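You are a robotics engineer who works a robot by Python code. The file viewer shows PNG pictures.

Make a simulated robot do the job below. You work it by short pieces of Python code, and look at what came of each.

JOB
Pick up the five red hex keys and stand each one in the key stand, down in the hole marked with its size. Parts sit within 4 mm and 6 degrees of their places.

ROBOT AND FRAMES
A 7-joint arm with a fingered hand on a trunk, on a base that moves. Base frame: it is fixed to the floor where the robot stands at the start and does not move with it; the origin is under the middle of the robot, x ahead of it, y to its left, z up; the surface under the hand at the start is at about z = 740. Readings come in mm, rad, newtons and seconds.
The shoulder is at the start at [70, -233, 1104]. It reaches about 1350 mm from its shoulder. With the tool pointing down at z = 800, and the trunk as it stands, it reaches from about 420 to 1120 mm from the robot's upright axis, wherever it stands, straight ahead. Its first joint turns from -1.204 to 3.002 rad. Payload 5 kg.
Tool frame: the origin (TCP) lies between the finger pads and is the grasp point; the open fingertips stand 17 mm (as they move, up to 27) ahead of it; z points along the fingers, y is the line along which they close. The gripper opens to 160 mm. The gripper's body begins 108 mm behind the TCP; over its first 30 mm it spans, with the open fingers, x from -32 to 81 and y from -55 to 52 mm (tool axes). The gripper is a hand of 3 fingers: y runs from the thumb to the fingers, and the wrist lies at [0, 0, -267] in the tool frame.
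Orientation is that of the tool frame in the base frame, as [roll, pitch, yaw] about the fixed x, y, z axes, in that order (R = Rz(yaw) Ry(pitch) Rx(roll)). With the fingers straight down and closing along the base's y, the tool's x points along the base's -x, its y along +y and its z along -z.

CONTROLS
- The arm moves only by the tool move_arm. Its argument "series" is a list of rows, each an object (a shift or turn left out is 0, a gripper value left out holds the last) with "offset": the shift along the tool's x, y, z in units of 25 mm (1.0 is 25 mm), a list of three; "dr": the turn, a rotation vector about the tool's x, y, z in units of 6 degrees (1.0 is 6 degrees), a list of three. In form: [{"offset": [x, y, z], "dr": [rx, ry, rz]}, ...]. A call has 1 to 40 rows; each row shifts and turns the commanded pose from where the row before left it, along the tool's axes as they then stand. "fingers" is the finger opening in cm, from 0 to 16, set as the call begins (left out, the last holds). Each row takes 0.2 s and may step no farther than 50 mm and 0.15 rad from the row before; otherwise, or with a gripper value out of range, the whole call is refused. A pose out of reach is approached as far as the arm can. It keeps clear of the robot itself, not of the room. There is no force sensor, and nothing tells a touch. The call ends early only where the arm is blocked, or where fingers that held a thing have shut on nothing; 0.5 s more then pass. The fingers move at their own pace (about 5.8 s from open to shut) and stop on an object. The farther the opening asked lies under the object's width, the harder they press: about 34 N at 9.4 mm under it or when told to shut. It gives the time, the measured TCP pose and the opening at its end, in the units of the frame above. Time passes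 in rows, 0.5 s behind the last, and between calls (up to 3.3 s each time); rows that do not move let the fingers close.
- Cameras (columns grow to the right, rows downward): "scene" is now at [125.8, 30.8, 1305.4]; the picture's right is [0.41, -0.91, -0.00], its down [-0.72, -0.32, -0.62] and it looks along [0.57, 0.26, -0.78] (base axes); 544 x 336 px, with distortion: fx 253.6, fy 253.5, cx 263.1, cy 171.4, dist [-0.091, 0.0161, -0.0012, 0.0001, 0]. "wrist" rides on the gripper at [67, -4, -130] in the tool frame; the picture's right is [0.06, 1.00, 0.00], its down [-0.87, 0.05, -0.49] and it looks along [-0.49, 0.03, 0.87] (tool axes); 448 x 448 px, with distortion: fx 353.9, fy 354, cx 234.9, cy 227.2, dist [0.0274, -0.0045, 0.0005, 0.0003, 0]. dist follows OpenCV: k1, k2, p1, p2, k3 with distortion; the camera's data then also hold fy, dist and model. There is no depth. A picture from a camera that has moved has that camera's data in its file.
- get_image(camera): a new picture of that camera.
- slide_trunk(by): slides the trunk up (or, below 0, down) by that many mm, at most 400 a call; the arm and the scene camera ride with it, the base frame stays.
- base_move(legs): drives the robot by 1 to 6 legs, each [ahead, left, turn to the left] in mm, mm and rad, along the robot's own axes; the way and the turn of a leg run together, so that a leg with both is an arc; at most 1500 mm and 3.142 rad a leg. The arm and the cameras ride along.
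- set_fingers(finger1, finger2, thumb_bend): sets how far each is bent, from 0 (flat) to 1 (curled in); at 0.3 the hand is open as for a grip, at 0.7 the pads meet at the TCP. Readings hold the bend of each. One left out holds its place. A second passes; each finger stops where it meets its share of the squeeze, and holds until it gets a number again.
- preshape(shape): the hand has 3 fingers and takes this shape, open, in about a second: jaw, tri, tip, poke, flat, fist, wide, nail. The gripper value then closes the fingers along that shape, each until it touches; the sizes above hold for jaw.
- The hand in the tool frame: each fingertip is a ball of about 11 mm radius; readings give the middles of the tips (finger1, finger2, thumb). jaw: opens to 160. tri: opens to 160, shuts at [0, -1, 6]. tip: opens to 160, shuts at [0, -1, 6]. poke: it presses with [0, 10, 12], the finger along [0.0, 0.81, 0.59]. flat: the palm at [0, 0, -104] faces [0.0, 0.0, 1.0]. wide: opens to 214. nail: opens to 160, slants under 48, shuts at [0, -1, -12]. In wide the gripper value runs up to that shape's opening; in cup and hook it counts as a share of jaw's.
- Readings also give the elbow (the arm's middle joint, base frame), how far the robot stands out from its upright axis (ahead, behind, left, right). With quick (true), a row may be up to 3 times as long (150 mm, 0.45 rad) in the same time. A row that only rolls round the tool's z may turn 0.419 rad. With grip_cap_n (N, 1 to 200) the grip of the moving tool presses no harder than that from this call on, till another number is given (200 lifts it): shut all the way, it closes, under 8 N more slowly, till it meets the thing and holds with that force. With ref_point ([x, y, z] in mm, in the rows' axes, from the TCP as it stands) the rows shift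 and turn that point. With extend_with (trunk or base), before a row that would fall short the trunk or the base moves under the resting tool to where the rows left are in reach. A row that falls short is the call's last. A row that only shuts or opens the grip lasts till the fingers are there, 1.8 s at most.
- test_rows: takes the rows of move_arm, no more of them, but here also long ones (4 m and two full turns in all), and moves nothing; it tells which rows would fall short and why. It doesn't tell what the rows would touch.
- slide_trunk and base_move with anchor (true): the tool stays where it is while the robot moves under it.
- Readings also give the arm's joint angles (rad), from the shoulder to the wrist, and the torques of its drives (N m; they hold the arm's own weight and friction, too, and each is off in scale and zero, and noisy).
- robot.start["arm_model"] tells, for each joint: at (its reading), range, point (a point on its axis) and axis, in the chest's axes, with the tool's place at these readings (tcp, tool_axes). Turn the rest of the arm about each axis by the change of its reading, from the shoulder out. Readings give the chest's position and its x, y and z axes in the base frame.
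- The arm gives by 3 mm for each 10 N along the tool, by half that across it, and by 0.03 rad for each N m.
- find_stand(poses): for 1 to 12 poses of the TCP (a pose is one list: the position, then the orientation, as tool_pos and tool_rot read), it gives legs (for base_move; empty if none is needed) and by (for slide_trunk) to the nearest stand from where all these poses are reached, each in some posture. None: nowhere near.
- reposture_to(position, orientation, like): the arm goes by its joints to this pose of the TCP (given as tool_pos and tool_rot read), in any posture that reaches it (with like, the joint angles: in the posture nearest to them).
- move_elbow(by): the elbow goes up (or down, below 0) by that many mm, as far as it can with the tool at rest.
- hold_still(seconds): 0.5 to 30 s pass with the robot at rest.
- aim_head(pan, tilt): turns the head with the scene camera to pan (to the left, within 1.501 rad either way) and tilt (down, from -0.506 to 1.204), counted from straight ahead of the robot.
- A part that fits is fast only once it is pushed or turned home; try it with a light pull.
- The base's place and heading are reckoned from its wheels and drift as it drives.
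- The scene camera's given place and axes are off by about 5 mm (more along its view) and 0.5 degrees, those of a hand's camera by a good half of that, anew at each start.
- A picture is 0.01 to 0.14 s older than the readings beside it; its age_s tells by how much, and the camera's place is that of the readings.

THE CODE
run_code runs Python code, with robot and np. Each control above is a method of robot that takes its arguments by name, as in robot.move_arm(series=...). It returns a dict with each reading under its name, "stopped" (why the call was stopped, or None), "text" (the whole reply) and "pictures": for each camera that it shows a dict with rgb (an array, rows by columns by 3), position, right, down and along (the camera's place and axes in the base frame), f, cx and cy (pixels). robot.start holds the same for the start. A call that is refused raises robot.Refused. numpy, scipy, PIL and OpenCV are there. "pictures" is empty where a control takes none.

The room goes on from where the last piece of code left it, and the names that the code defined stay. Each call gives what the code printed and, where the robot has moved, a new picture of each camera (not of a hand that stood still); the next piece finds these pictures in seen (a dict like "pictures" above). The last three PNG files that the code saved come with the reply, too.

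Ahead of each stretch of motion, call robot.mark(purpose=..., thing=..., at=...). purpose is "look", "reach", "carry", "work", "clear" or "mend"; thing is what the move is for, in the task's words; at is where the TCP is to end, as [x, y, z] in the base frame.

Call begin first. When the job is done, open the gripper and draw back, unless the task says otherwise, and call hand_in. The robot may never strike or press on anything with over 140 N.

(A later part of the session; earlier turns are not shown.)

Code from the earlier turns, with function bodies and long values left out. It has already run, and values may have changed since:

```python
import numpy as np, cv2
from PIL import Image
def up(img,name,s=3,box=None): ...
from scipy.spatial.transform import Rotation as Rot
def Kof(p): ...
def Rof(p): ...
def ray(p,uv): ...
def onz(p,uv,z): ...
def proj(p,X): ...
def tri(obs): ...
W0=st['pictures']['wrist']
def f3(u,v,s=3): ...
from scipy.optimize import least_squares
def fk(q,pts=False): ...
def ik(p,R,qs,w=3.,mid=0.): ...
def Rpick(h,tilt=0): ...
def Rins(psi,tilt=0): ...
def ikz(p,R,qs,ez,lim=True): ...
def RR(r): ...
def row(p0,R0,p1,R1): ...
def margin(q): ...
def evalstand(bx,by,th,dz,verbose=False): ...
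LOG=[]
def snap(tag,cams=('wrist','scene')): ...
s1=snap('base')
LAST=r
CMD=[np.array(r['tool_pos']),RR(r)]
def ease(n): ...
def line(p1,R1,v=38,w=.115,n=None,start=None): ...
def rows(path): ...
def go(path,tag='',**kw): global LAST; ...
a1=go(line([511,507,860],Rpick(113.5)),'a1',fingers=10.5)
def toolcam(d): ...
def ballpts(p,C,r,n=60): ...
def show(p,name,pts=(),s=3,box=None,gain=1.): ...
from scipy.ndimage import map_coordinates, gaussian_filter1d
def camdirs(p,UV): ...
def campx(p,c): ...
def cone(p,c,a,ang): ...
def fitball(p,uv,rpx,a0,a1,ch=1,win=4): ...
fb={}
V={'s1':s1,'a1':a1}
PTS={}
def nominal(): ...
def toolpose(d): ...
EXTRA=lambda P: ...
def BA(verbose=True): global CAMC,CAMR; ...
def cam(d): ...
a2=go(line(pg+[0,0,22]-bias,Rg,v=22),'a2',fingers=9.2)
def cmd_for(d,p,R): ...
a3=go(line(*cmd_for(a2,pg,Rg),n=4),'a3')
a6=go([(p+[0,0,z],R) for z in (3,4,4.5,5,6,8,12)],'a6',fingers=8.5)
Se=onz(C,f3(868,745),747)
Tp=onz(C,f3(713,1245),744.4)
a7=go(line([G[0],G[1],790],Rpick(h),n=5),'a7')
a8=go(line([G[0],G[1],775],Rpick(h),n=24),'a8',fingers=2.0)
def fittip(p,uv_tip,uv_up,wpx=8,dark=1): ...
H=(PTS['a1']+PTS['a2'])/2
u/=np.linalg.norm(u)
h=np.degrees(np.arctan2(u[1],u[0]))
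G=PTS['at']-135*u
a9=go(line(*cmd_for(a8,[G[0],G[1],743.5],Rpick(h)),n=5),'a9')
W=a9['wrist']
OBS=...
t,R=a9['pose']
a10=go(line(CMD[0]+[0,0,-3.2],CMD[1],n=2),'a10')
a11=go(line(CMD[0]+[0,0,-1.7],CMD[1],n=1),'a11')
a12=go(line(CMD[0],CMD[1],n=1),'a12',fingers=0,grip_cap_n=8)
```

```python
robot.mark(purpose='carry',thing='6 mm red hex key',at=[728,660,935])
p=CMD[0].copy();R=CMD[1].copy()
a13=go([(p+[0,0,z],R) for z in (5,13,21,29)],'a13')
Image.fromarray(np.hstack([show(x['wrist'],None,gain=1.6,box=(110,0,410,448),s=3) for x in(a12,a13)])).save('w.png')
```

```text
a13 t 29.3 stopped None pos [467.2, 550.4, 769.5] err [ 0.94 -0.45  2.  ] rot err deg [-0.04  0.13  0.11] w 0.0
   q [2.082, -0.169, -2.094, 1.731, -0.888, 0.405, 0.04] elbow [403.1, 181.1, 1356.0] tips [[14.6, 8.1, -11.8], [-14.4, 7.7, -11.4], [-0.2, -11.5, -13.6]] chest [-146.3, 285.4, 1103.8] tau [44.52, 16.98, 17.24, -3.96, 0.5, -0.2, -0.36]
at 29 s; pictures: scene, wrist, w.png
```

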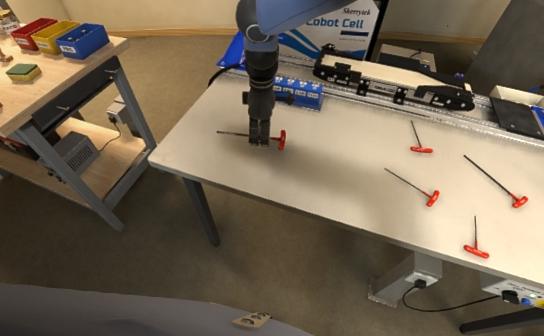

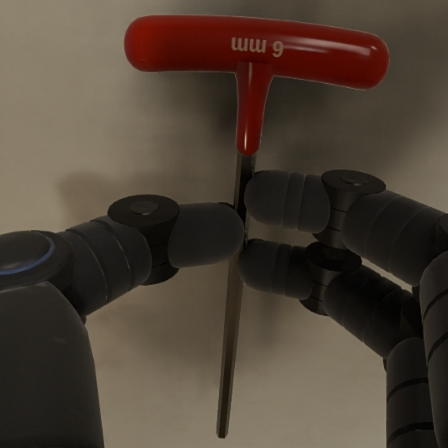

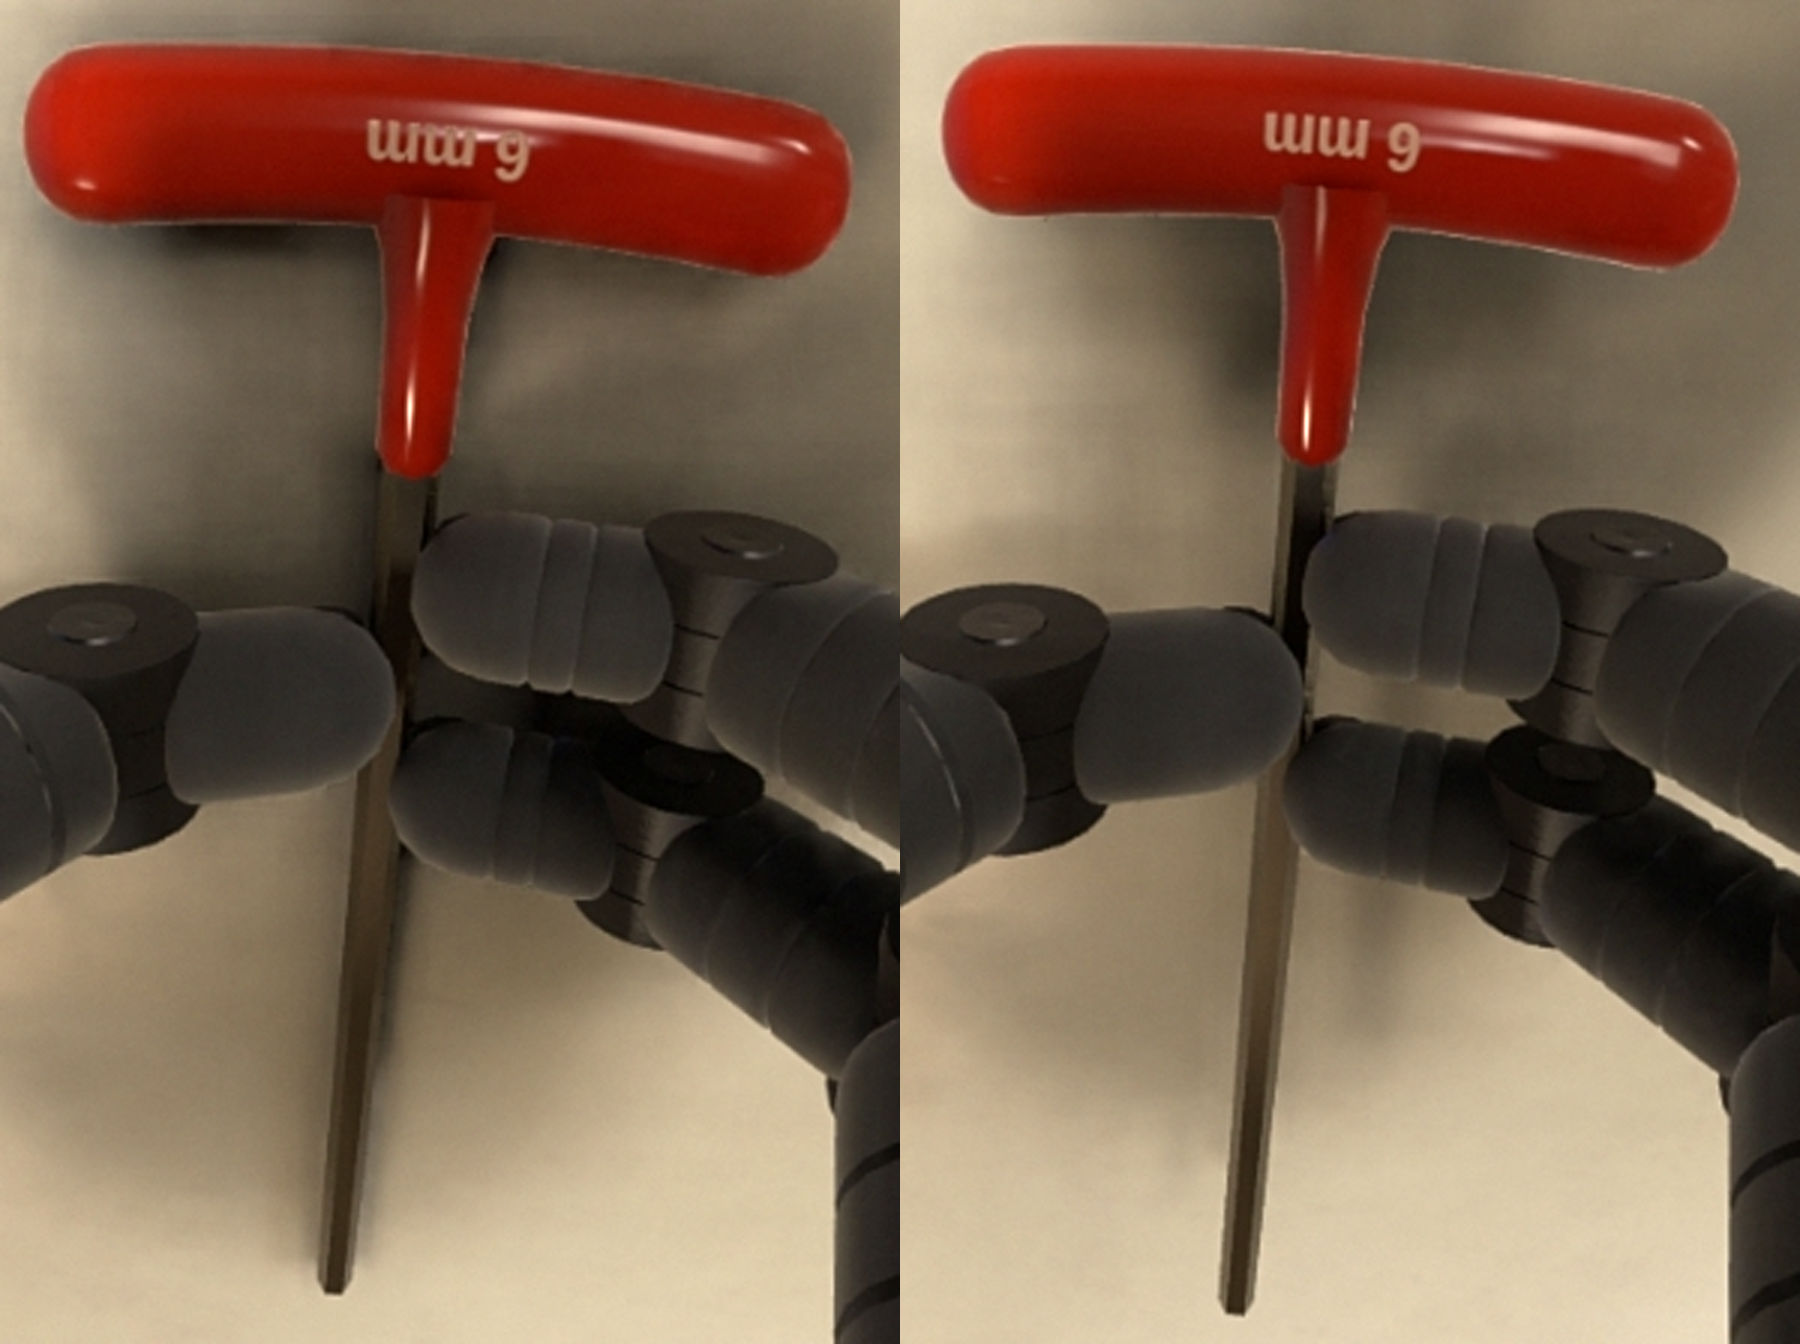

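```python
b=snap('a13b');b['r']=a13['r'];LOG.pop()
for x in(a13['wrist'],seen['wrist'],b['wrist']):
    print(fittip(x,(222,438),(234,300)),fitball(x,(153,43),27,90,270)[0],fitball(x,(362,60),27,-80,100)[0])
Hs=[onz(cam(s1),f3(*uv),800) for uv in[(546,1132),(621,1130),(696,1128),(771,1126),(846,1125)]]
print(np.array(Hs),np.degrees(np.arctan2(*(Hs[4]-Hs[0])[1::-1])))
print(onz(cam(s1),f3(496,1001),742),onz(cam(s1),f3(894,995),742))
R1=Rins(95);rv=Rot.from_matrix(R1@CMD[1].T).as_rotvec();print(rv,np.degrees(np.linalg.norm(rv)))
q=np.array(LAST['joint angles'])
for p,R in line([725,560,990],R1)[::2]:
    q,e=ik(p,R,q,w=1);P=fk(q,True)[2];print(p,'tip',p+R@[-139,0,-5],'z',R[:,2],q,round(e,1),'el',P[3],'wr',P[5])
```

```text
(array([221.03, 437.72]), 11.66370544090052) [150.08  45.96] [360.78  63.  ]
(array([221.03, 437.71]), 11.648133208255114) [150.07  45.95] [360.72  63.01]
(array([221.03, 437.71]), 11.655440900562809) [150.06  45.94] [360.77  63.03]
[[737.86 471.44 800.  ]
 [733.43 516.03 800.  ]
 [728.9  560.52 800.  ]
 [724.29 604.88 800.  ]
 [720.46 649.18 800.  ]] 95.58906870536109
[693.08 433.13 742.  ] [672.48 679.86 742.  ]
[ 0.41 -2.08  2.11] 171.40692746973951
[470.12 550.98 770.82] tip [424.76 682.39 775.42] z [ 0.03  0.01 -1.  ] [ 2.09 -0.17 -2.11  1.74 -0.88  0.37  0.01] 0.0 el [ 404.21  182.42 1359.06] wr [ 462.1   549.05 1037.4 ]
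[481.34 551.38 780.47] tip [423.86 678.02 782.7 ] z [ 0.12  0.03 -0.99] [ 2.12 -0.17 -2.11  1.78 -0.86  0.29 -0.05] 0.0 el [ 395.25  181.89 1375.73] wr [ 449.78  542.92 1045.17]
[496.61 551.92 793.6 ] tip [423.87 670.44 790.77] z [ 0.23  0.08 -0.97] [ 2.16 -0.16 -2.13  1.83 -0.82  0.16 -0.13] 0.0 el [ 384.4   178.69 1395.39] wr [ 434.63  531.3  1052.18]
[515.18 552.58 809.57] tip [426.44 659.05 797.93] z [ 0.36  0.15 -0.92] [ 2.2  -0.15 -2.15  1.9  -0.77  0.   -0.25] 0.0 el [ 374.11  170.98 1414.31] wr [ 419.95  512.59 1055.47]
[536.33 553.33 827.75] tip [433.64 643.83 803.05] z [ 0.47  0.25 -0.84] [ 2.23 -0.13 -2.19  1.96 -0.69 -0.19 -0.41] 0.0 el [ 367.72  156.39 1428.54] wr [ 410.09  486.25 1052.92]
[559.31 554.14 847.52] tip [447.54 625.65 805.81] z [ 0.56  0.38 -0.74] [ 2.24 -0.08 -2.24  2.02 -0.56 -0.4  -0.64] 0.0 el [ 368.61  131.36 1434.26] wr [ 409.66  453.37 1043.95]
[583.4  554.99 868.24] tip [469.57 606.19 806.86] z [ 0.6   0.52 -0.61] [ 2.23 -0.02 -2.32  2.05 -0.33 -0.57 -0.99] 0.0 el [ 377.59   93.3  1428.65] wr [ 422.45  416.68 1029.79]
[607.86 555.86 889.27] tip [499.89 587.58 807.53] z [ 0.59  0.66 -0.46] [ 2.19  0.06 -2.41  2.04  0.02 -0.65 -1.47] 0.0 el [ 392.32   48.67 1409.31] wr [ 450.16  380.01 1013.14]
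[631.95 556.71 909.98] tip [537.14 571.89 809.35] z [ 0.53  0.79 -0.33] [ 2.13  0.12 -2.5   1.98  0.38 -0.57 -1.93] 0.0 el [ 409.87    9.96 1376.71] wr [491.71 347.37 997.4 ]
[654.93 557.52 929.75] tip [578.59 560.54 813.52] z [ 0.42  0.88 -0.21] [ 2.07  0.16 -2.55  1.88  0.62 -0.39 -2.25] 0.0 el [ 423.83  -12.58 1344.72] wr [543.3  321.83 985.6 ]
[676.08 558.27 947.93] tip [620.7  553.97 820.42] z [ 0.29  0.95 -0.12] [ 2.01  0.19 -2.55  1.76  0.76 -0.17 -2.45] 0.0 el [ 436.02  -29.16 1311.27] wr [599.34 304.79 979.45]
[694.66 558.93 963.91] tip [659.81 551.63 829.45] z [ 0.15  0.99 -0.06] [ 1.96  0.19 -2.55  1.61  0.86  0.03 -2.56] 0.0 el [ 445.74  -28.3  1285.39] wr [653.67 295.82 978.99]
[709.92 559.47 977.03] tip [692.76 552.21 839.2 ] z [ 0.03  1.   -0.02] [ 1.91  0.17 -2.55  1.47  0.96  0.2  -2.6 ] 0.0 el [ 454.25  -17.93 1263.4 ] wr [700.68 292.98 982.62]
[721.14 559.86 986.68] tip [717.08 554.09 847.77] z [-0.06  1.   -0.  ] [ 1.88  0.15 -2.54  1.35  1.03  0.32 -2.61] 0.0 el [ 461.04   -7.28 1243.48] wr [735.99 293.57 987.8 ]
at 29 s; pictures: none, as the robot has not moved
```

```python
def arc(path,hgt):
    n=len(path);return [(p+[0,0,hgt*np.sin(np.pi*(i+1)/n)**1],R) for i,(p,R) in enumerate(path)]
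ax=np.array([np.cos(np.radians(95.6)),np.sin(np.radians(95.6)),0])
tgt=np.array([720.5,649.2,990])-110*ax
path=arc(line(tgt,Rins(95.6)),35)
tr=robot.test_rows(series=rows(path))['text'];print(len(path),tr)
if tr.startswith('every'):
    a14=go(path,'a14');show(a14['wrist'],'w.png',[proj(cam(a14),Hs)],gain=1.2)
```

```text
28 every row is in reach
fingertips at the last pose, as now bent (base frame): [[742.0, 529.0, 1006.0], [741.0, 529.0, 976.0], [721.0, 526.0, 991.0]]
a14 t 36.1 stopped None pos [731.6, 540.6, 990.6] err [0.37 0.88 0.6 ] rot err deg [0.07 0.07 0.  ] w 0.0
   q [1.738, 0.314, -2.176, 1.374, 0.684, 0.567, -2.838] elbow [459.1, -91.2, 1175.5] tips [[15.2, 7.6, -12.2], [-14.4, 7.7, -11.4], [-0.2, -11.5, -13.6]] chest [-144.3, 283.2, 1105.3] tau [59.53, 1.6, 23.25, -0.22, 2.87, -1.09, -0.34]
at 36 s; pictures: scene, wrist, w.png
```

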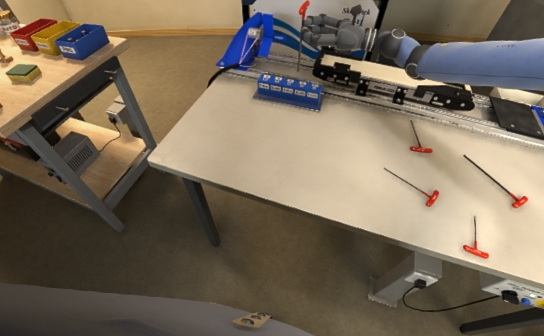

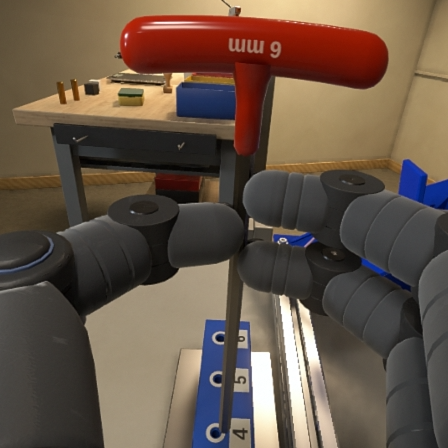

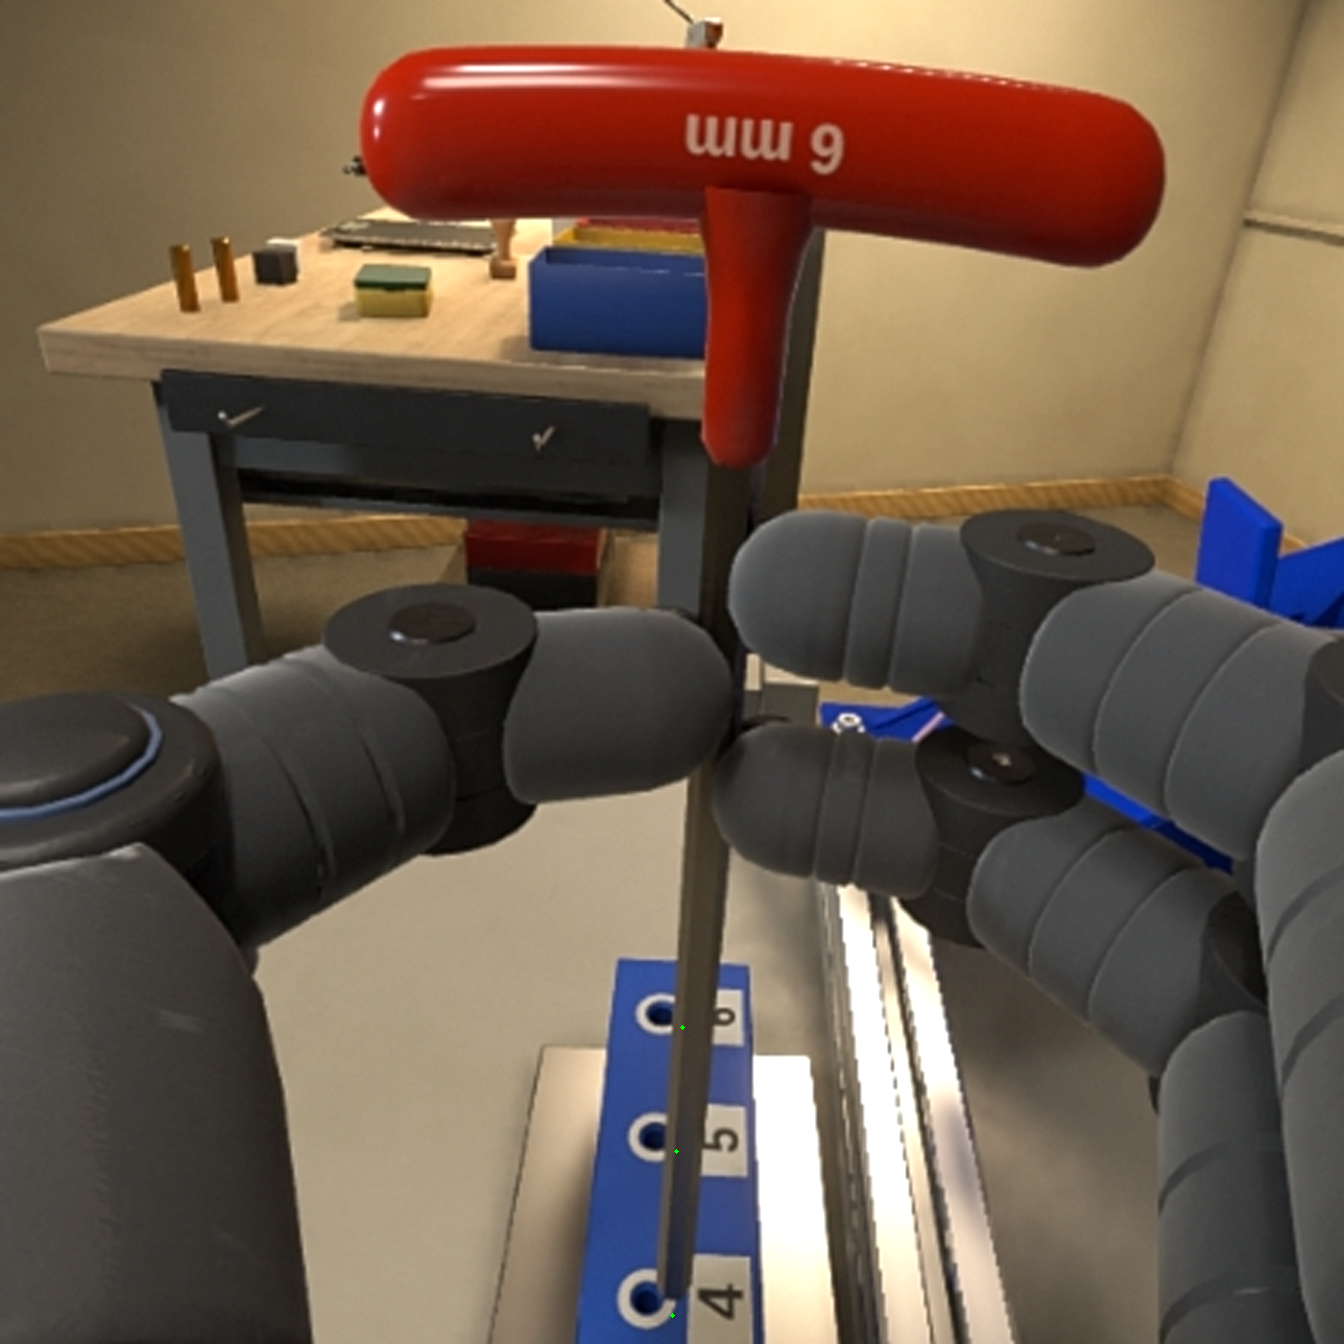

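```python
from scipy.special import erf
def fitring(d,uv,z,rin,rout,mask=None,fixr=False):
    p=cam(d);X0=onz(p,uv,z);rad=int(rout*1.6*354/np.linalg.norm(X0-p['position'])*1.3)+2
    us,vs=np.meshgrid(np.arange(int(uv[0])-rad,int(uv[0])+rad+1),np.arange(int(uv[1])-rad,min(448,int(uv[1])+rad+1)))
    U=np.c_[us.ravel(),vs.ravel()]
    def pl(U):
        D=camdirs(p,U)@Rof(p).T;return (p['position']+D*((z-p['position'][2])/D[:,2])[:,None])[:,:2]
    X=pl(U);keep=np.linalg.norm(X-X0[:2],axis=1)<rout+2.
    if mask is not None: keep&=mask(U)
    U=U[keep];X=X[keep];Ju=pl(U+[1,0])-X;Jv=pl(U+[0,1])-X;g=p['rgb'][U[:,1],U[:,0]].astype(float)@[.4,.6,0]
    def f(x):
        e=X-x[:2];r=np.linalg.norm(e,axis=1)+1e-6;n=e/r[:,None];s=np.hypot((n*Ju).sum(1),(n*Jv).sum(1))*x[4]*1.414+1e-6
        a=.5+.5*erf((r-x[2])/s);b=.5+.5*erf((r-x[3])/s)
        return np.r_[x[5]*(1-a)+x[6]*(a-b)+x[7]*b-g,(x[2:4]-[rin,rout])*(300 if fixr else 3)]
    o=least_squares(f,[X0[0],X0[1],rin,rout,.6,20,190,70],loss='soft_l1',f_scale=12)
    return proj(p,[o.x[0],o.x[1],z]),o.x
def leftof(a,b,m=1.5): return lambda U:U[:,0]<a[0]+(U[:,1]-a[1])*(b[0]-a[0])/(b[1]-a[1])-m
V['a14']=a14;SZ=[2.5,3,4,5,6]
for i,uv in enumerate([(546,1132),(621,1130),(696,1128),(771,1126),(846,1125)]):
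    c,x=fitring(s1,f3(*uv),805,SZ[i]*.58+1.5,SZ[i]*.58+4.5);print(i,c,x);OBS.append(('s1','H%d'%i,c,.25))
for i,uv in [(4,(661,1013)),(3,(655,1137)),(2,(647,1298))]:
    c,x=fitring(a14,f3(*uv),805,SZ[i]*.58+1.5,SZ[i]*.58+4.5,leftof(f3(677,960),f3(661,1280)));print(i,c,x);OBS.append(('a14','H%d'%i,c,.3))
def EXTRA(P):
    H=np.array([P['H%d'%i] for i in range(5)])
    return list((np.diff(H,2,axis=0)/.05).ravel())+[(H[0,2]-H[4,2])/.4]+[(P[a][2]-P[b][2])/.2 for a,b in[('A1','A2'),('a1','a2'),('A1','a1'),('At','at')]]
BA()
show(a14['wrist'],'w.png',[proj(cam(a14),[PTS['H%d'%i] for i in range(5)])],box=(180,310,280,448),s=9);
```

```text
0 [181.52 376.94] [731.18 471.92   2.92   6.13   0.48  47.96 164.67  50.27]
1 [206.47 376.35] [727.   515.87   3.15   6.4    0.49  40.48 168.86  55.95]
2 [231.45 375.78] [722.8  559.83   3.43   7.19   0.46  30.49 162.28  46.72]
3 [256.44 375.19] [718.43 603.67   4.13   7.65   0.58  23.1  172.98  39.37]
4 [281.63 374.71] [714.27 647.75   4.71   8.1    0.63  15.19 178.91  48.22]
4 [220.23 337.38] [713.96 649.05   5.06   8.04   0.65  15.2  177.71  56.27]
3 [218.03 378.39] [718.22 604.99   4.56   7.51   0.6   15.59 161.61  50.9 ]
2 [215.18 432.19] [722.51 560.93   4.06   6.98   0.61  13.84 154.85  47.11]
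cam [ 2.16 -2.85  0.64  1.91 -2.46  2.78] sd [0.31 0.44 0.33 2.14 1.67 1.79] chi2 14.5 dof 58
A1 [540.13 515.38 746.02] [0.34 0.54 0.97]
A2 [476.64 487.75 746.03] [0.48 0.42 0.96]
As [495.81 530.34 747.27] [0.64 0.84 1.57]
At [429.11 683.48 744.94] [0.64 0.92 0.89]
H0 [731.06 472.19 805.68] [0.85 0.71 1.1 ]
H1 [726.79 516.1  805.68] [0.74 0.73 1.08]
H2 [722.52 560.01 805.68] [0.67 0.78 1.07]
H3 [718.25 603.92 805.67] [0.65 0.86 1.06]
H4 [713.98 647.83 805.67] [0.67 0.95 1.06]
a1 [516.8  502.52 746.01] [0.43 0.39 0.99]
a2 [451.29 482.81 746.01] [0.47 0.36 1.01]
at [425.53 683.69 744.95] [0.58 1.14 0.91]
big res [] fing [ 0.16 -0.19 -0.35 -0.1   0.05  0.04  0.24 -0.11 -0.88 -0.26 -0.46 -0.27  0.69  0.08  0.87  0.17]
at 36 s; pictures: w.png
```

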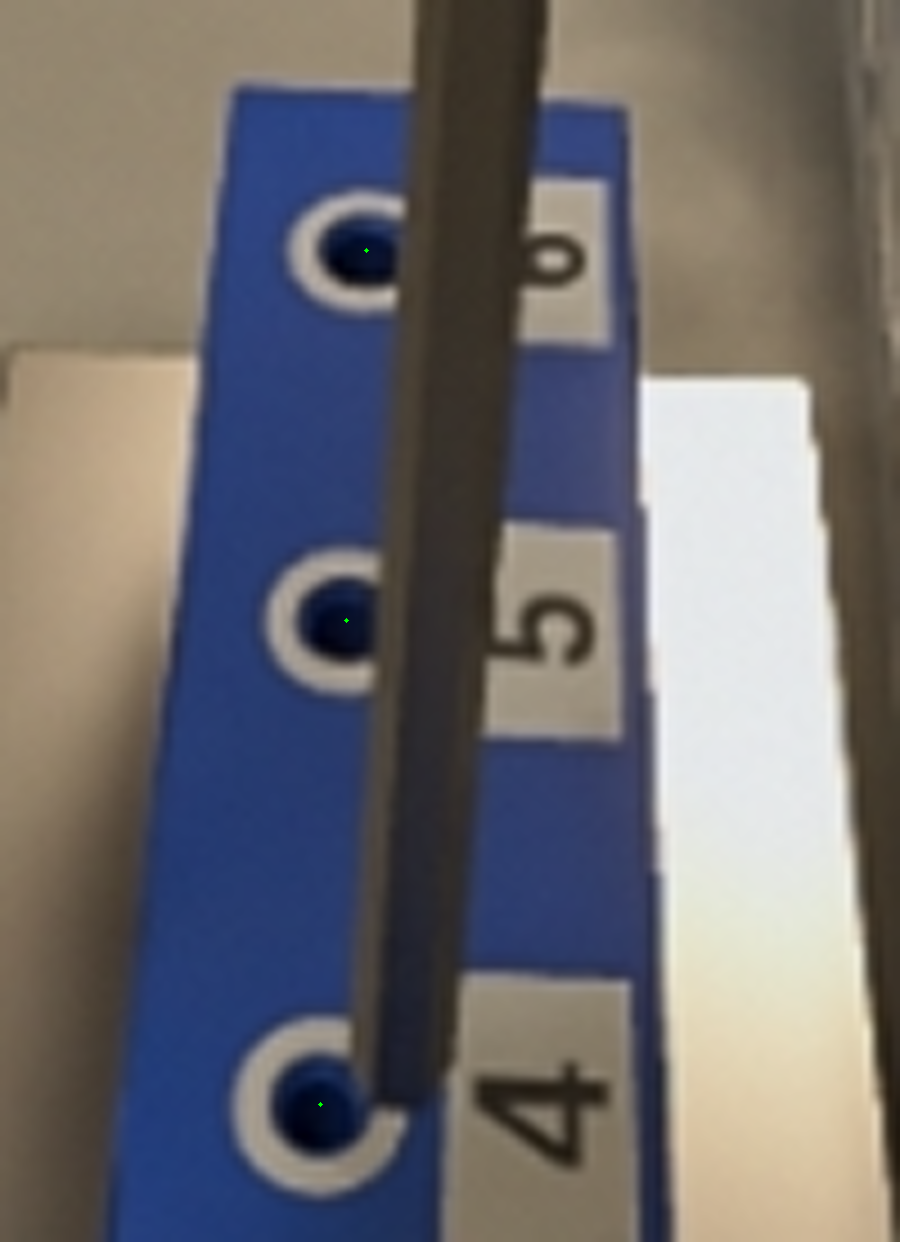

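```python
def redimg(p):
    q=dict(p);g=p['rgb'].astype(float);v=255-np.clip((g[...,0]-g[...,1])/(g[...,0]+g[...,1]+20)*400,0,200);q['rgb']=np.dstack([v,v,v]);return q
def handle_ends(p,seed):
    g=p['rgb'].astype(float);m=((g[...,0]-g[...,1])/(g[...,0]+g[...,1]+20)>.25).astype(np.uint8)
    m=cv2.morphologyEx(m,cv2.MORPH_CLOSE,np.ones((3,3),np.uint8))
    from scipy.ndimage import binary_fill_holes,label
    lab,n=label(binary_fill_holes(m));ys,xs=np.nonzero(lab);j=np.argmin((xs-seed[0])**2+(ys-seed[1])**2);m=(lab==lab[ys[j],xs[j]]).astype(np.uint8)
    dt=cv2.distanceTransform(m,cv2.DIST_L2,5);r=dt.max()*.78;ys,xs=np.nonzero(dt>r)
    q=redimg(p);out=[]
    for sel,an in((xs==xs.min(),(95,275)),(xs==xs.max(),(-85,95))):
        sg=1 if an[0]>0 else -1
        out.append(fitball(q,(xs[sel].mean()+sg*r*.12,ys[sel].mean()),r*1.12,*an,win=5))
    return out
def keyfeat(p,tip,up_,seed,wpx=9):
    e=handle_ends(p,seed);return np.array([e[0][0],e[1][0],fittip(p,tip,up_,wpx)[0]]),e
for nm,d,tp,upp,sd in[('a1',a1,(234,339),(246,190),(250,133)),('a2',a2,(229,403),(244,240),(250,178)),('a3',a3,(228,429),(245,265),(250,200)),('a7',a7,(225,357),(246,130),(250,45)),('a8',a8,(223,376),(246,135),(250,45)),('a9',a9,(226,422),(249,157),(250,45)),('a10',a10,(225,427),(249,157),(250,45)),('a11',a11,(226,430),(250,158),(250,45))]:
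    F,e=keyfeat(d['wrist'],tp,upp,sd);C=cam(d);X=np.array([onz(C,F[0],746),onz(C,F[1],746),onz(C,F[2],745)])
    print(nm,F.ravel(),'hw',np.linalg.norm(X[0]-X[1]).round(2),'L',np.linalg.norm((X[0]+X[1])/2-X[2]).round(2),X[2],(X[0]+X[1])/2)
e=handle_ends(a14['wrist'],(250,45));print(e[0][0],e[1][0])
show(a14['wrist'],'w.png',[e[0][2],e[1][2]],box=(100,0,410,170),s=4);
```

```text
a1 [199.83 132.03 299.41 137.67 233.42 339.56] hw 68.5 L 199.24 [429.18 684.41 745.  ] [508.4 501.6 746. ]
a2 [179.32 177.43 317.07 184.72 230.52 403.54] hw 68.51 L 200.33 [427.53 684.91 745.  ] [508.43 501.64 746.  ]
a3 [173.65 200.87 325.43 209.08 227.   429.5 ] hw 68.59 L 200.48 [428.68 685.48 745.  ] [508.57 501.61 746.  ]
a7 [175.71  40.46 329.97  54.84 222.9  357.31] hw 68.21 L 199.72 [426.72 683.98 745.  ] [484.   492.66 746.  ]
a8 [169.09  39.9  338.52  55.78 221.24 375.83] hw 68.03 L 199.57 [426.97 683.9  745.  ] [483.97 492.64 746.  ]
a9 [153.76  48.89 362.27  64.1  226.51 422.45] hw 67.99 L 199.88 [425.62 683.74 745.  ] [483.97 492.58 746.  ]
a10 [149.84  47.02 364.11  62.47 223.27 427.05] hw 67.95 L 200.25 [427.09 684.7  745.  ] [484.03 492.71 746.  ]
a11 [149.83  45.67 368.45  61.66 225.02 430.42] hw 68.01 L 200.02 [425.78 683.58 745.  ] [483.19 491.98 746.  ]
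[147.  47.] [359.19  61.83]
at 36 s; pictures: w.png
```

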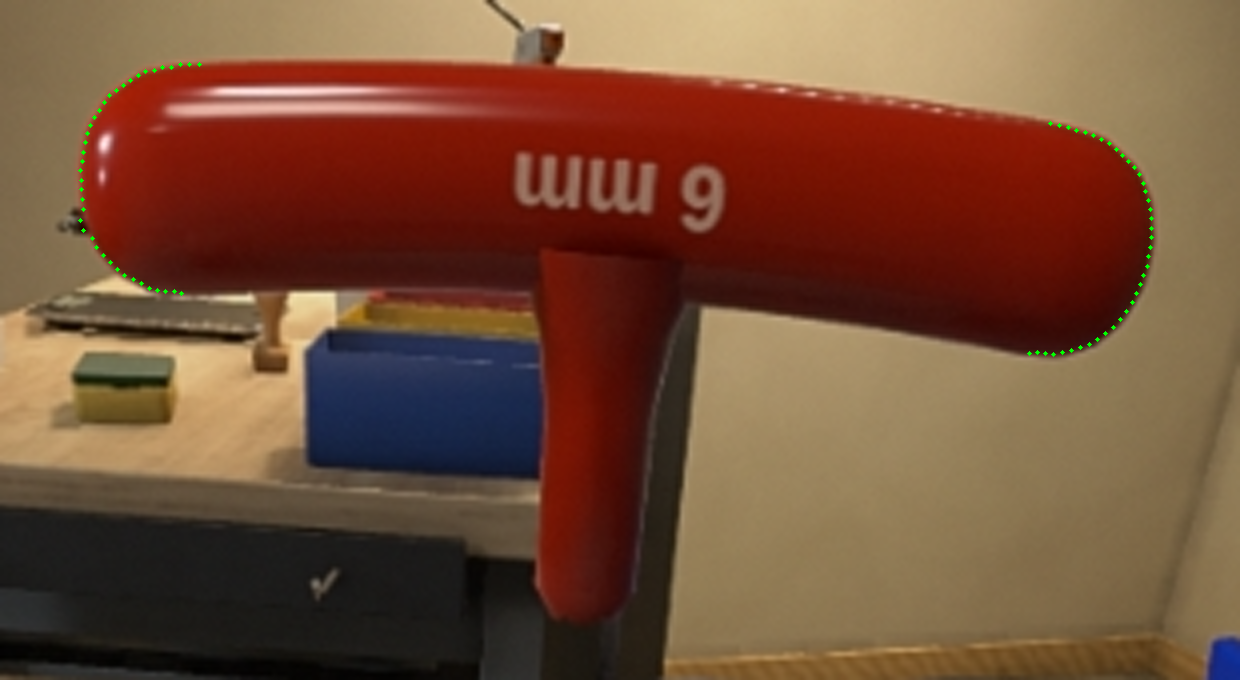

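```python
def keypose(F,hw,L,near):
    M=np.array([[L,-hw/2,0],[L,hw/2,0],[0,0,-near]])
    def f(x):
        X=x[:3]+Rot.from_rotvec(x[3:]).apply(M);return np.r_[(campx(W0,(X-CAMC)@CAMR)-F).ravel(),x[3]*3]
    o=least_squares(f,[58-L,0,-4,0,0,0]);Rk=Rot.from_rotvec(o.x[3:]).as_matrix()
    print('tip',o.x[:3],'rot deg',np.degrees(o.x[3:]),'handle',o.x[:3]+Rk[:,0]*L,'at x=0',o.x[:3]-Rk[:,0]*o.x[0]/Rk[0,0],'res',np.abs(o.fun).max().round(2));return o.x[:3],Rk
def inspose(tip,Rk,X,psi=95.6):
    a=Rk[:,0];rv=np.cross([1,0,0],a);Ra=Rot.from_rotvec(rv).as_matrix()
    R=Rins(psi)@Ra.T;return np.array(X)-R@tip,R
for d,tp in((a11,(226,430)),(a12,(221,431)),(a13,(221,438))):
    keypose(keyfeat(d['wrist'],tp,(246,160),(250,45))[0],68,200,3)
F=np.array([e[0][0],e[1][0],[224.3,432.55]]);tip,Rk=keypose(F,68,200,3)
p,R=inspose(tip,Rk,PTS['H4']+[0,0,8]-5*ax);print(p)
robot.mark(purpose='carry',thing='6 mm red hex key',at=[float(v) for v in p+5*ax-[0,0,65]])
path=line(*cmd_for(a14,p,R),v=18);tr=robot.test_rows(series=rows(path+[(path[-1][0]-[0,0,70],path[-1][1])]))['text'];print(tr)
if tr.startswith('every'):
    a15=go(path,'a15');show(a15['wrist'],'w.png',[proj(cam(a15),PTS['H4'])],box=(180,378,280,448),s=12);show(a15['scene'],'s.png',box=(235,10,335,110),s=10)
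```

```text
tip [-138.76   -1.18   -3.26] rot deg [2.47 1.25 0.67] handle [61.18  1.26 -7.55] at x=0 [ 0.    0.51 -6.24] res 0.13
tip [-139.43   -2.21   -3.34] rot deg [-7.76  1.15  0.25] handle [60.53 -1.61 -7.41] at x=0 [ 0.   -1.79 -6.18] res 0.41
tip [-139.33   -3.14   -7.26] rot deg [-2.5  -1.52  0.78] handle [60.58 -0.29 -2.01] at x=0 [ 0.   -1.15 -3.6 ] res 0.13
tip [-139.37   -1.55   -4.18] rot deg [ 0.09 -0.22  0.22] handle [60.63 -0.79 -3.42] at x=0 [ 0.   -1.02 -3.65] res 0.17
[715.13 646.59 953.06]
every row is in reach
fingertips at the last pose, as now bent (base frame): [[724.0, 635.0, 898.0], [725.0, 635.0, 868.0], [705.0, 632.0, 883.0]]
a15 t 37.9 stopped None pos [714.4, 646.3, 954.5] err [-0.61  0.69  2.54] rot err deg [ 0.04 -0.    0.03] w 0.0
   q [1.672, 0.171, -2.147, 1.302, 0.649, 0.483, -2.882] elbow [477.6, -11.6, 1140.8] tips [[15.2, 7.6, -12.2], [-14.4, 7.7, -11.4], [-0.2, -11.5, -13.6]] chest [-145.3, 284.0, 1104.5] tau [58.85, 1.74, 22.47, -0.38, 2.91, -0.74, -0.22]
at 38 s; pictures: scene, wrist, w.png, s.png
```

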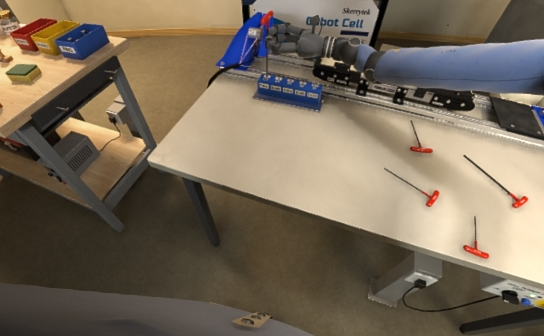

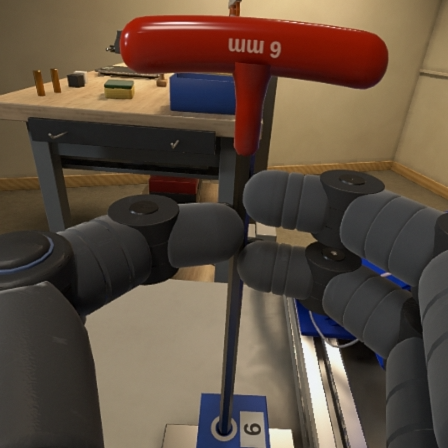

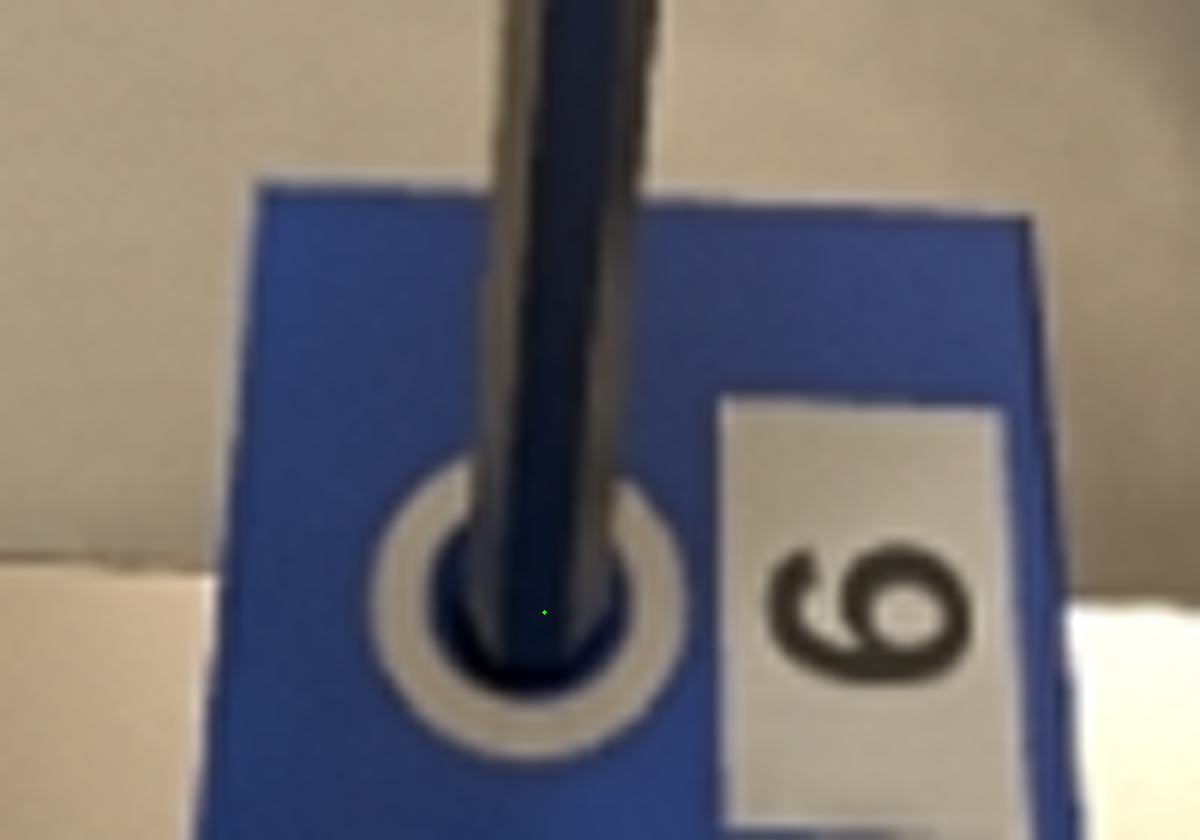

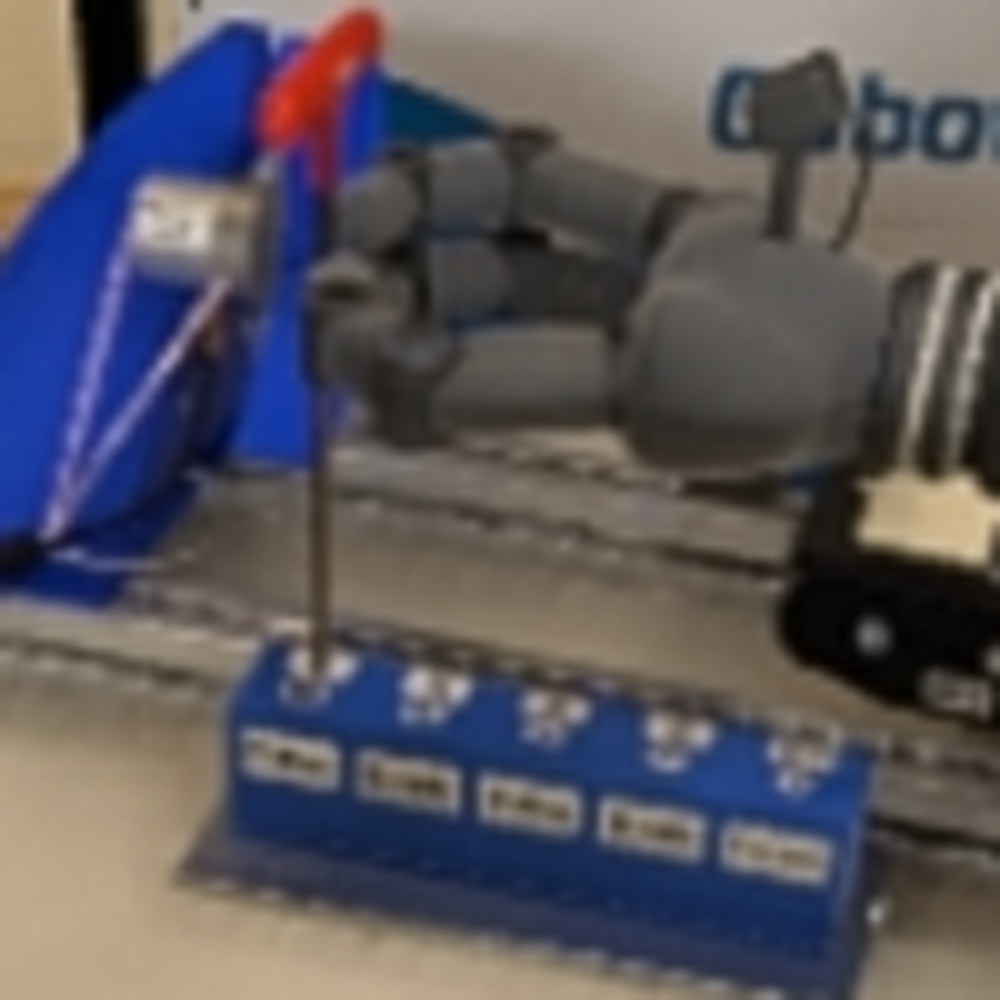

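```python
def offshaft(tip,Rk,size,m=1.3):
    "mask: pixels not covered by the held shaft"
    a=campx(W0,(tip-CAMC)@CAMR);b=campx(W0,(tip+Rk[:,0]*60-CAMC)@CAMR)
    wa=size*.58*354/((tip-CAMC)@CAMR)[2];wb=size*.58*354/((tip+Rk[:,0]*60-CAMC)@CAMR)[2]
    def f(U):
        s=np.clip((U-a)@(b-a)/((b-a)@(b-a)),0,5);return np.linalg.norm(U-a-np.outer(s,b-a),axis=1)>wa+(wb-wa)*s+m
    return f
def seehole(d,i,also=()):
    V[d['tag']]=d;global OBS
    OBS=[o for o in OBS if o[0]!=d['tag']]
    for j in (i,)+tuple(also):
        c,x=fitring(d,proj(cam(d),PTS['H%d'%j]),PTS['H%d'%j][2],SZ[j]/2+2.04,SZ[j]/2+5,offshaft(tip,Rk,SZ[i]));print(j,c,x);OBS.append((d['tag'],'H%d'%j,c,.2))
    BA('H');t,R=d['pose'];X=t+R@tip;e=X-PTS['H%d'%i]
    print('tip - hole',e,'lean deg',np.degrees((R@Rk[:,0])[:2]));return e
e=seehole(a15,4)
a16=go(line(CMD[0]-e+[0,0,2.5],CMD[1],n=3),'a16')
e=seehole(a16,4)
show(a16['wrist'],'w.png',[proj(cam(a16),PTS['H4'])],box=(180,378,280,448),s=12);show(a16['scene'],'s.png',box=(235,40,315,100),s=12);
```

```text
4 [223.61 427.31] [713.12 648.48   5.28   8.08   0.55  18.68 138.42  52.09]
cam [ 2.19 -2.78  0.59  2.38 -2.43  2.64] sd [0.31 0.42 0.33 2.07 1.66 1.75] chi2 16.1 dof 60
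H0 [730.88 472.35 805.86] [0.82 0.67 1.09]
H1 [726.55 516.26 805.87] [0.68 0.68 1.06]
H2 [722.21 560.17 805.88] [0.57 0.72 1.05]
H3 [717.88 604.08 805.88] [0.5  0.79 1.04]
H4 [713.55 648.   805.89] [0.48 0.87 1.04]
big res [] fing [ 0.18 -0.28 -0.38 -0.06  0.02  0.08  0.29 -0.23 -0.92 -0.2  -0.44 -0.36  0.66  0.12  0.83  0.2 ]
tip - hole [ 0.61 -5.33  8.72] lean deg [-0.11 -0.06]
a16 t 38.8 stopped None pos [715.8, 652.1, 948.0] err [1.4  1.15 2.26] rot err deg [ 0.08 -0.12 -0.14] w 0.0
   q [1.67, 0.157, -2.161, 1.292, 0.665, 0.475, -2.875] elbow [479.7, -1.1, 1143.5] tips [[15.2, 7.6, -12.2], [-14.4, 7.7, -11.4], [-0.2, -11.5, -13.6]] chest [-145.3, 284.1, 1104.5] tau [58.76, 2.48, 22.83, -1.55, 2.91, -0.82, -0.23]
4 [222.66 429.81] [714.19 649.32   5.26   8.1    0.59   5.02 118.78  40.34]
cam [ 2.15 -2.86  0.49  1.93 -2.47  2.21] sd [0.31 0.41 0.33 2.04 1.66 1.73] chi2 19.9 dof 62
H0 [731.09 472.57 805.7 ] [0.81 0.66 1.08]
H1 [726.78 516.54 805.71] [0.66 0.66 1.06]
H2 [722.46 560.51 805.71] [0.54 0.7  1.04]
H3 [718.15 604.48 805.72] [0.45 0.76 1.03]
H4 [713.83 648.46 805.73] [0.41 0.84 1.03]
big res [] fing [ 0.29 -0.36 -0.38 -0.04  0.    0.06  0.39 -0.32 -0.98 -0.21 -0.33 -0.43  0.68  0.13  0.83  0.18]
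tip - hole [ 0.82 -0.2   3.  ] lean deg [-0.13 -0.01]
at 39 s; pictures: scene, wrist, w.png, s.png
```

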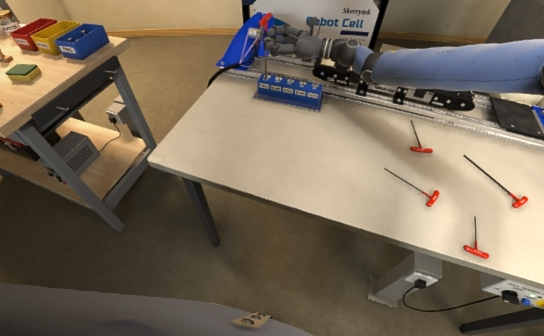

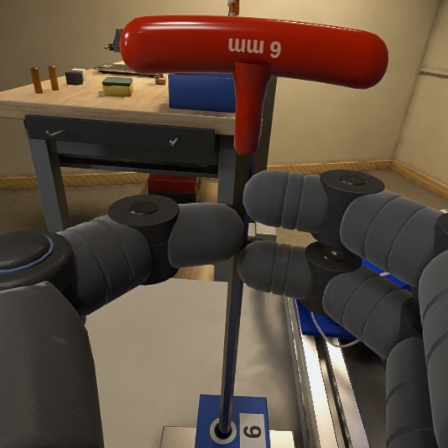

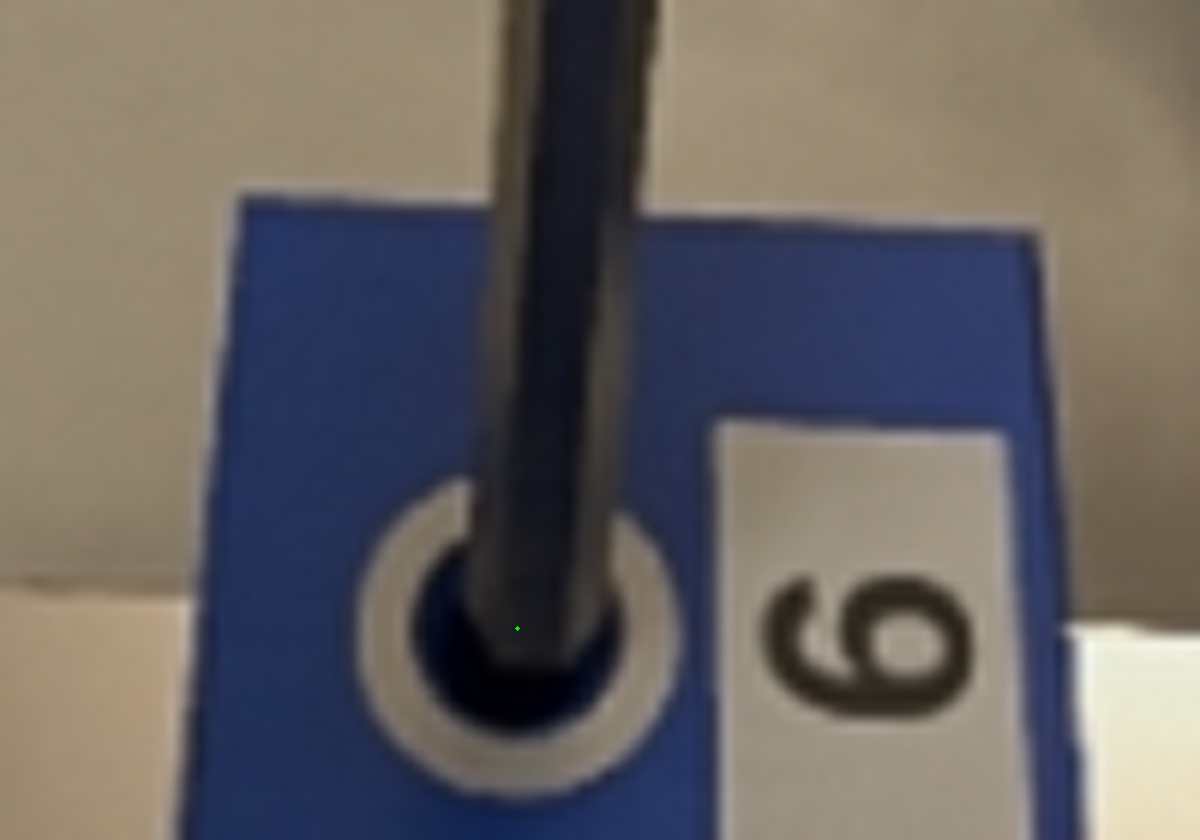

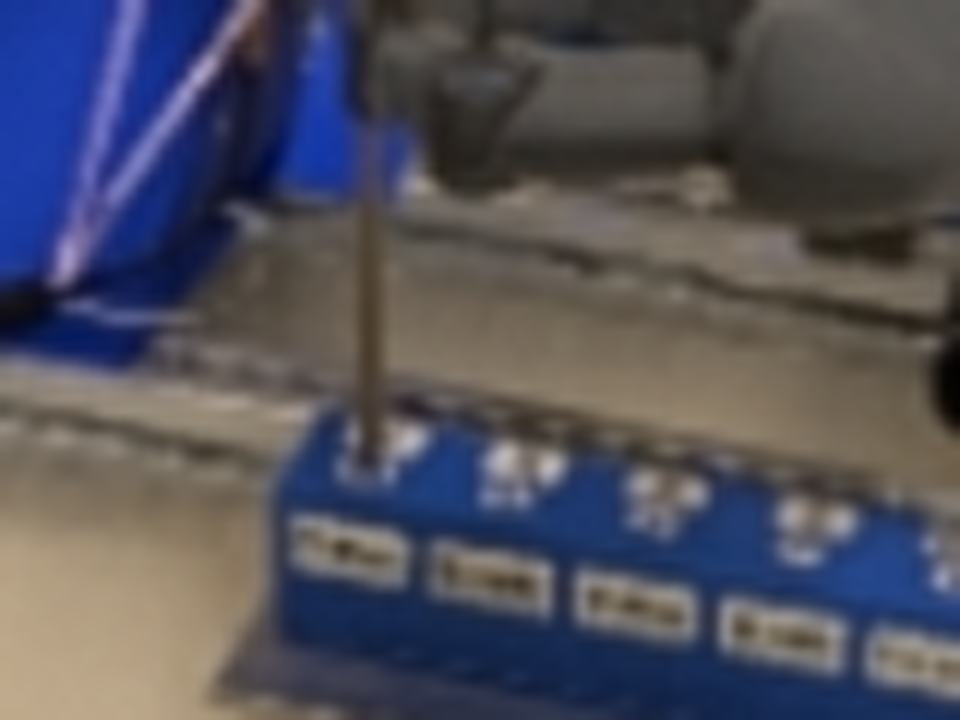

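```python
p=CMD[0].copy();R=CMD[1].copy()
a17=go([(p+[-1.1,.3,z],R) for z in(-1,-3,-6,-10)],'a17')
def keycheck(d,seed=(250,45)):
    e=handle_ends(d['wrist'],seed);print('handle px',e[0][0],e[1][0])
keycheck(a16);keycheck(a17)
e=seehole(a17,4)
show(a17['wrist'],'w.png',box=(180,378,280,448),s=12,gain=1.4);
```

```text
a17 t 39.8 stopped None pos [713.5, 652.8, 936.7] err [0.2  1.55 0.96] rot err deg [0.05 0.01 0.03] w 0.0
   q [1.658, 0.154, -2.164, 1.285, 0.668, 0.476, -2.882] elbow [478.3, -1.0, 1131.0] tips [[15.2, 7.6, -12.2], [-14.4, 7.7, -11.4], [-0.2, -11.5, -13.6]] chest [-145.2, 284.0, 1104.5] tau [60.39, 3.05, 23.08, 0.38, 3.2, -0.95, -0.35]
handle px [146.09  46.89] [359.18  61.75]
handle px [145.6   46.63] [359.13  61.73]
4 [225.17 421.2 ] [714.35 648.64   5.27   8.04   0.57  13.97 129.12  44.37]
cam [ 2.09 -3.02  0.43  1.64 -2.38  2.17] sd [0.31 0.41 0.32 2.03 1.66 1.72] chi2 20.5 dof 64
H0 [731.11 472.61 805.66] [0.8  0.65 1.08]
H1 [726.82 516.58 805.66] [0.65 0.65 1.06]
H2 [722.53 560.56 805.67] [0.52 0.68 1.04]
H3 [718.24 604.54 805.68] [0.42 0.74 1.03]
H4 [713.94 648.52 805.69] [0.38 0.82 1.03]
big res [] fing [ 0.29 -0.35 -0.37 -0.03  0.    0.06  0.36 -0.32 -1.01 -0.21 -0.33 -0.42  0.7   0.14  0.84  0.18]
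tip - hole [-0.31  1.2  -7.94] lean deg [-0.07 -0.01]
at 40 s; pictures: scene, wrist, w.png
```

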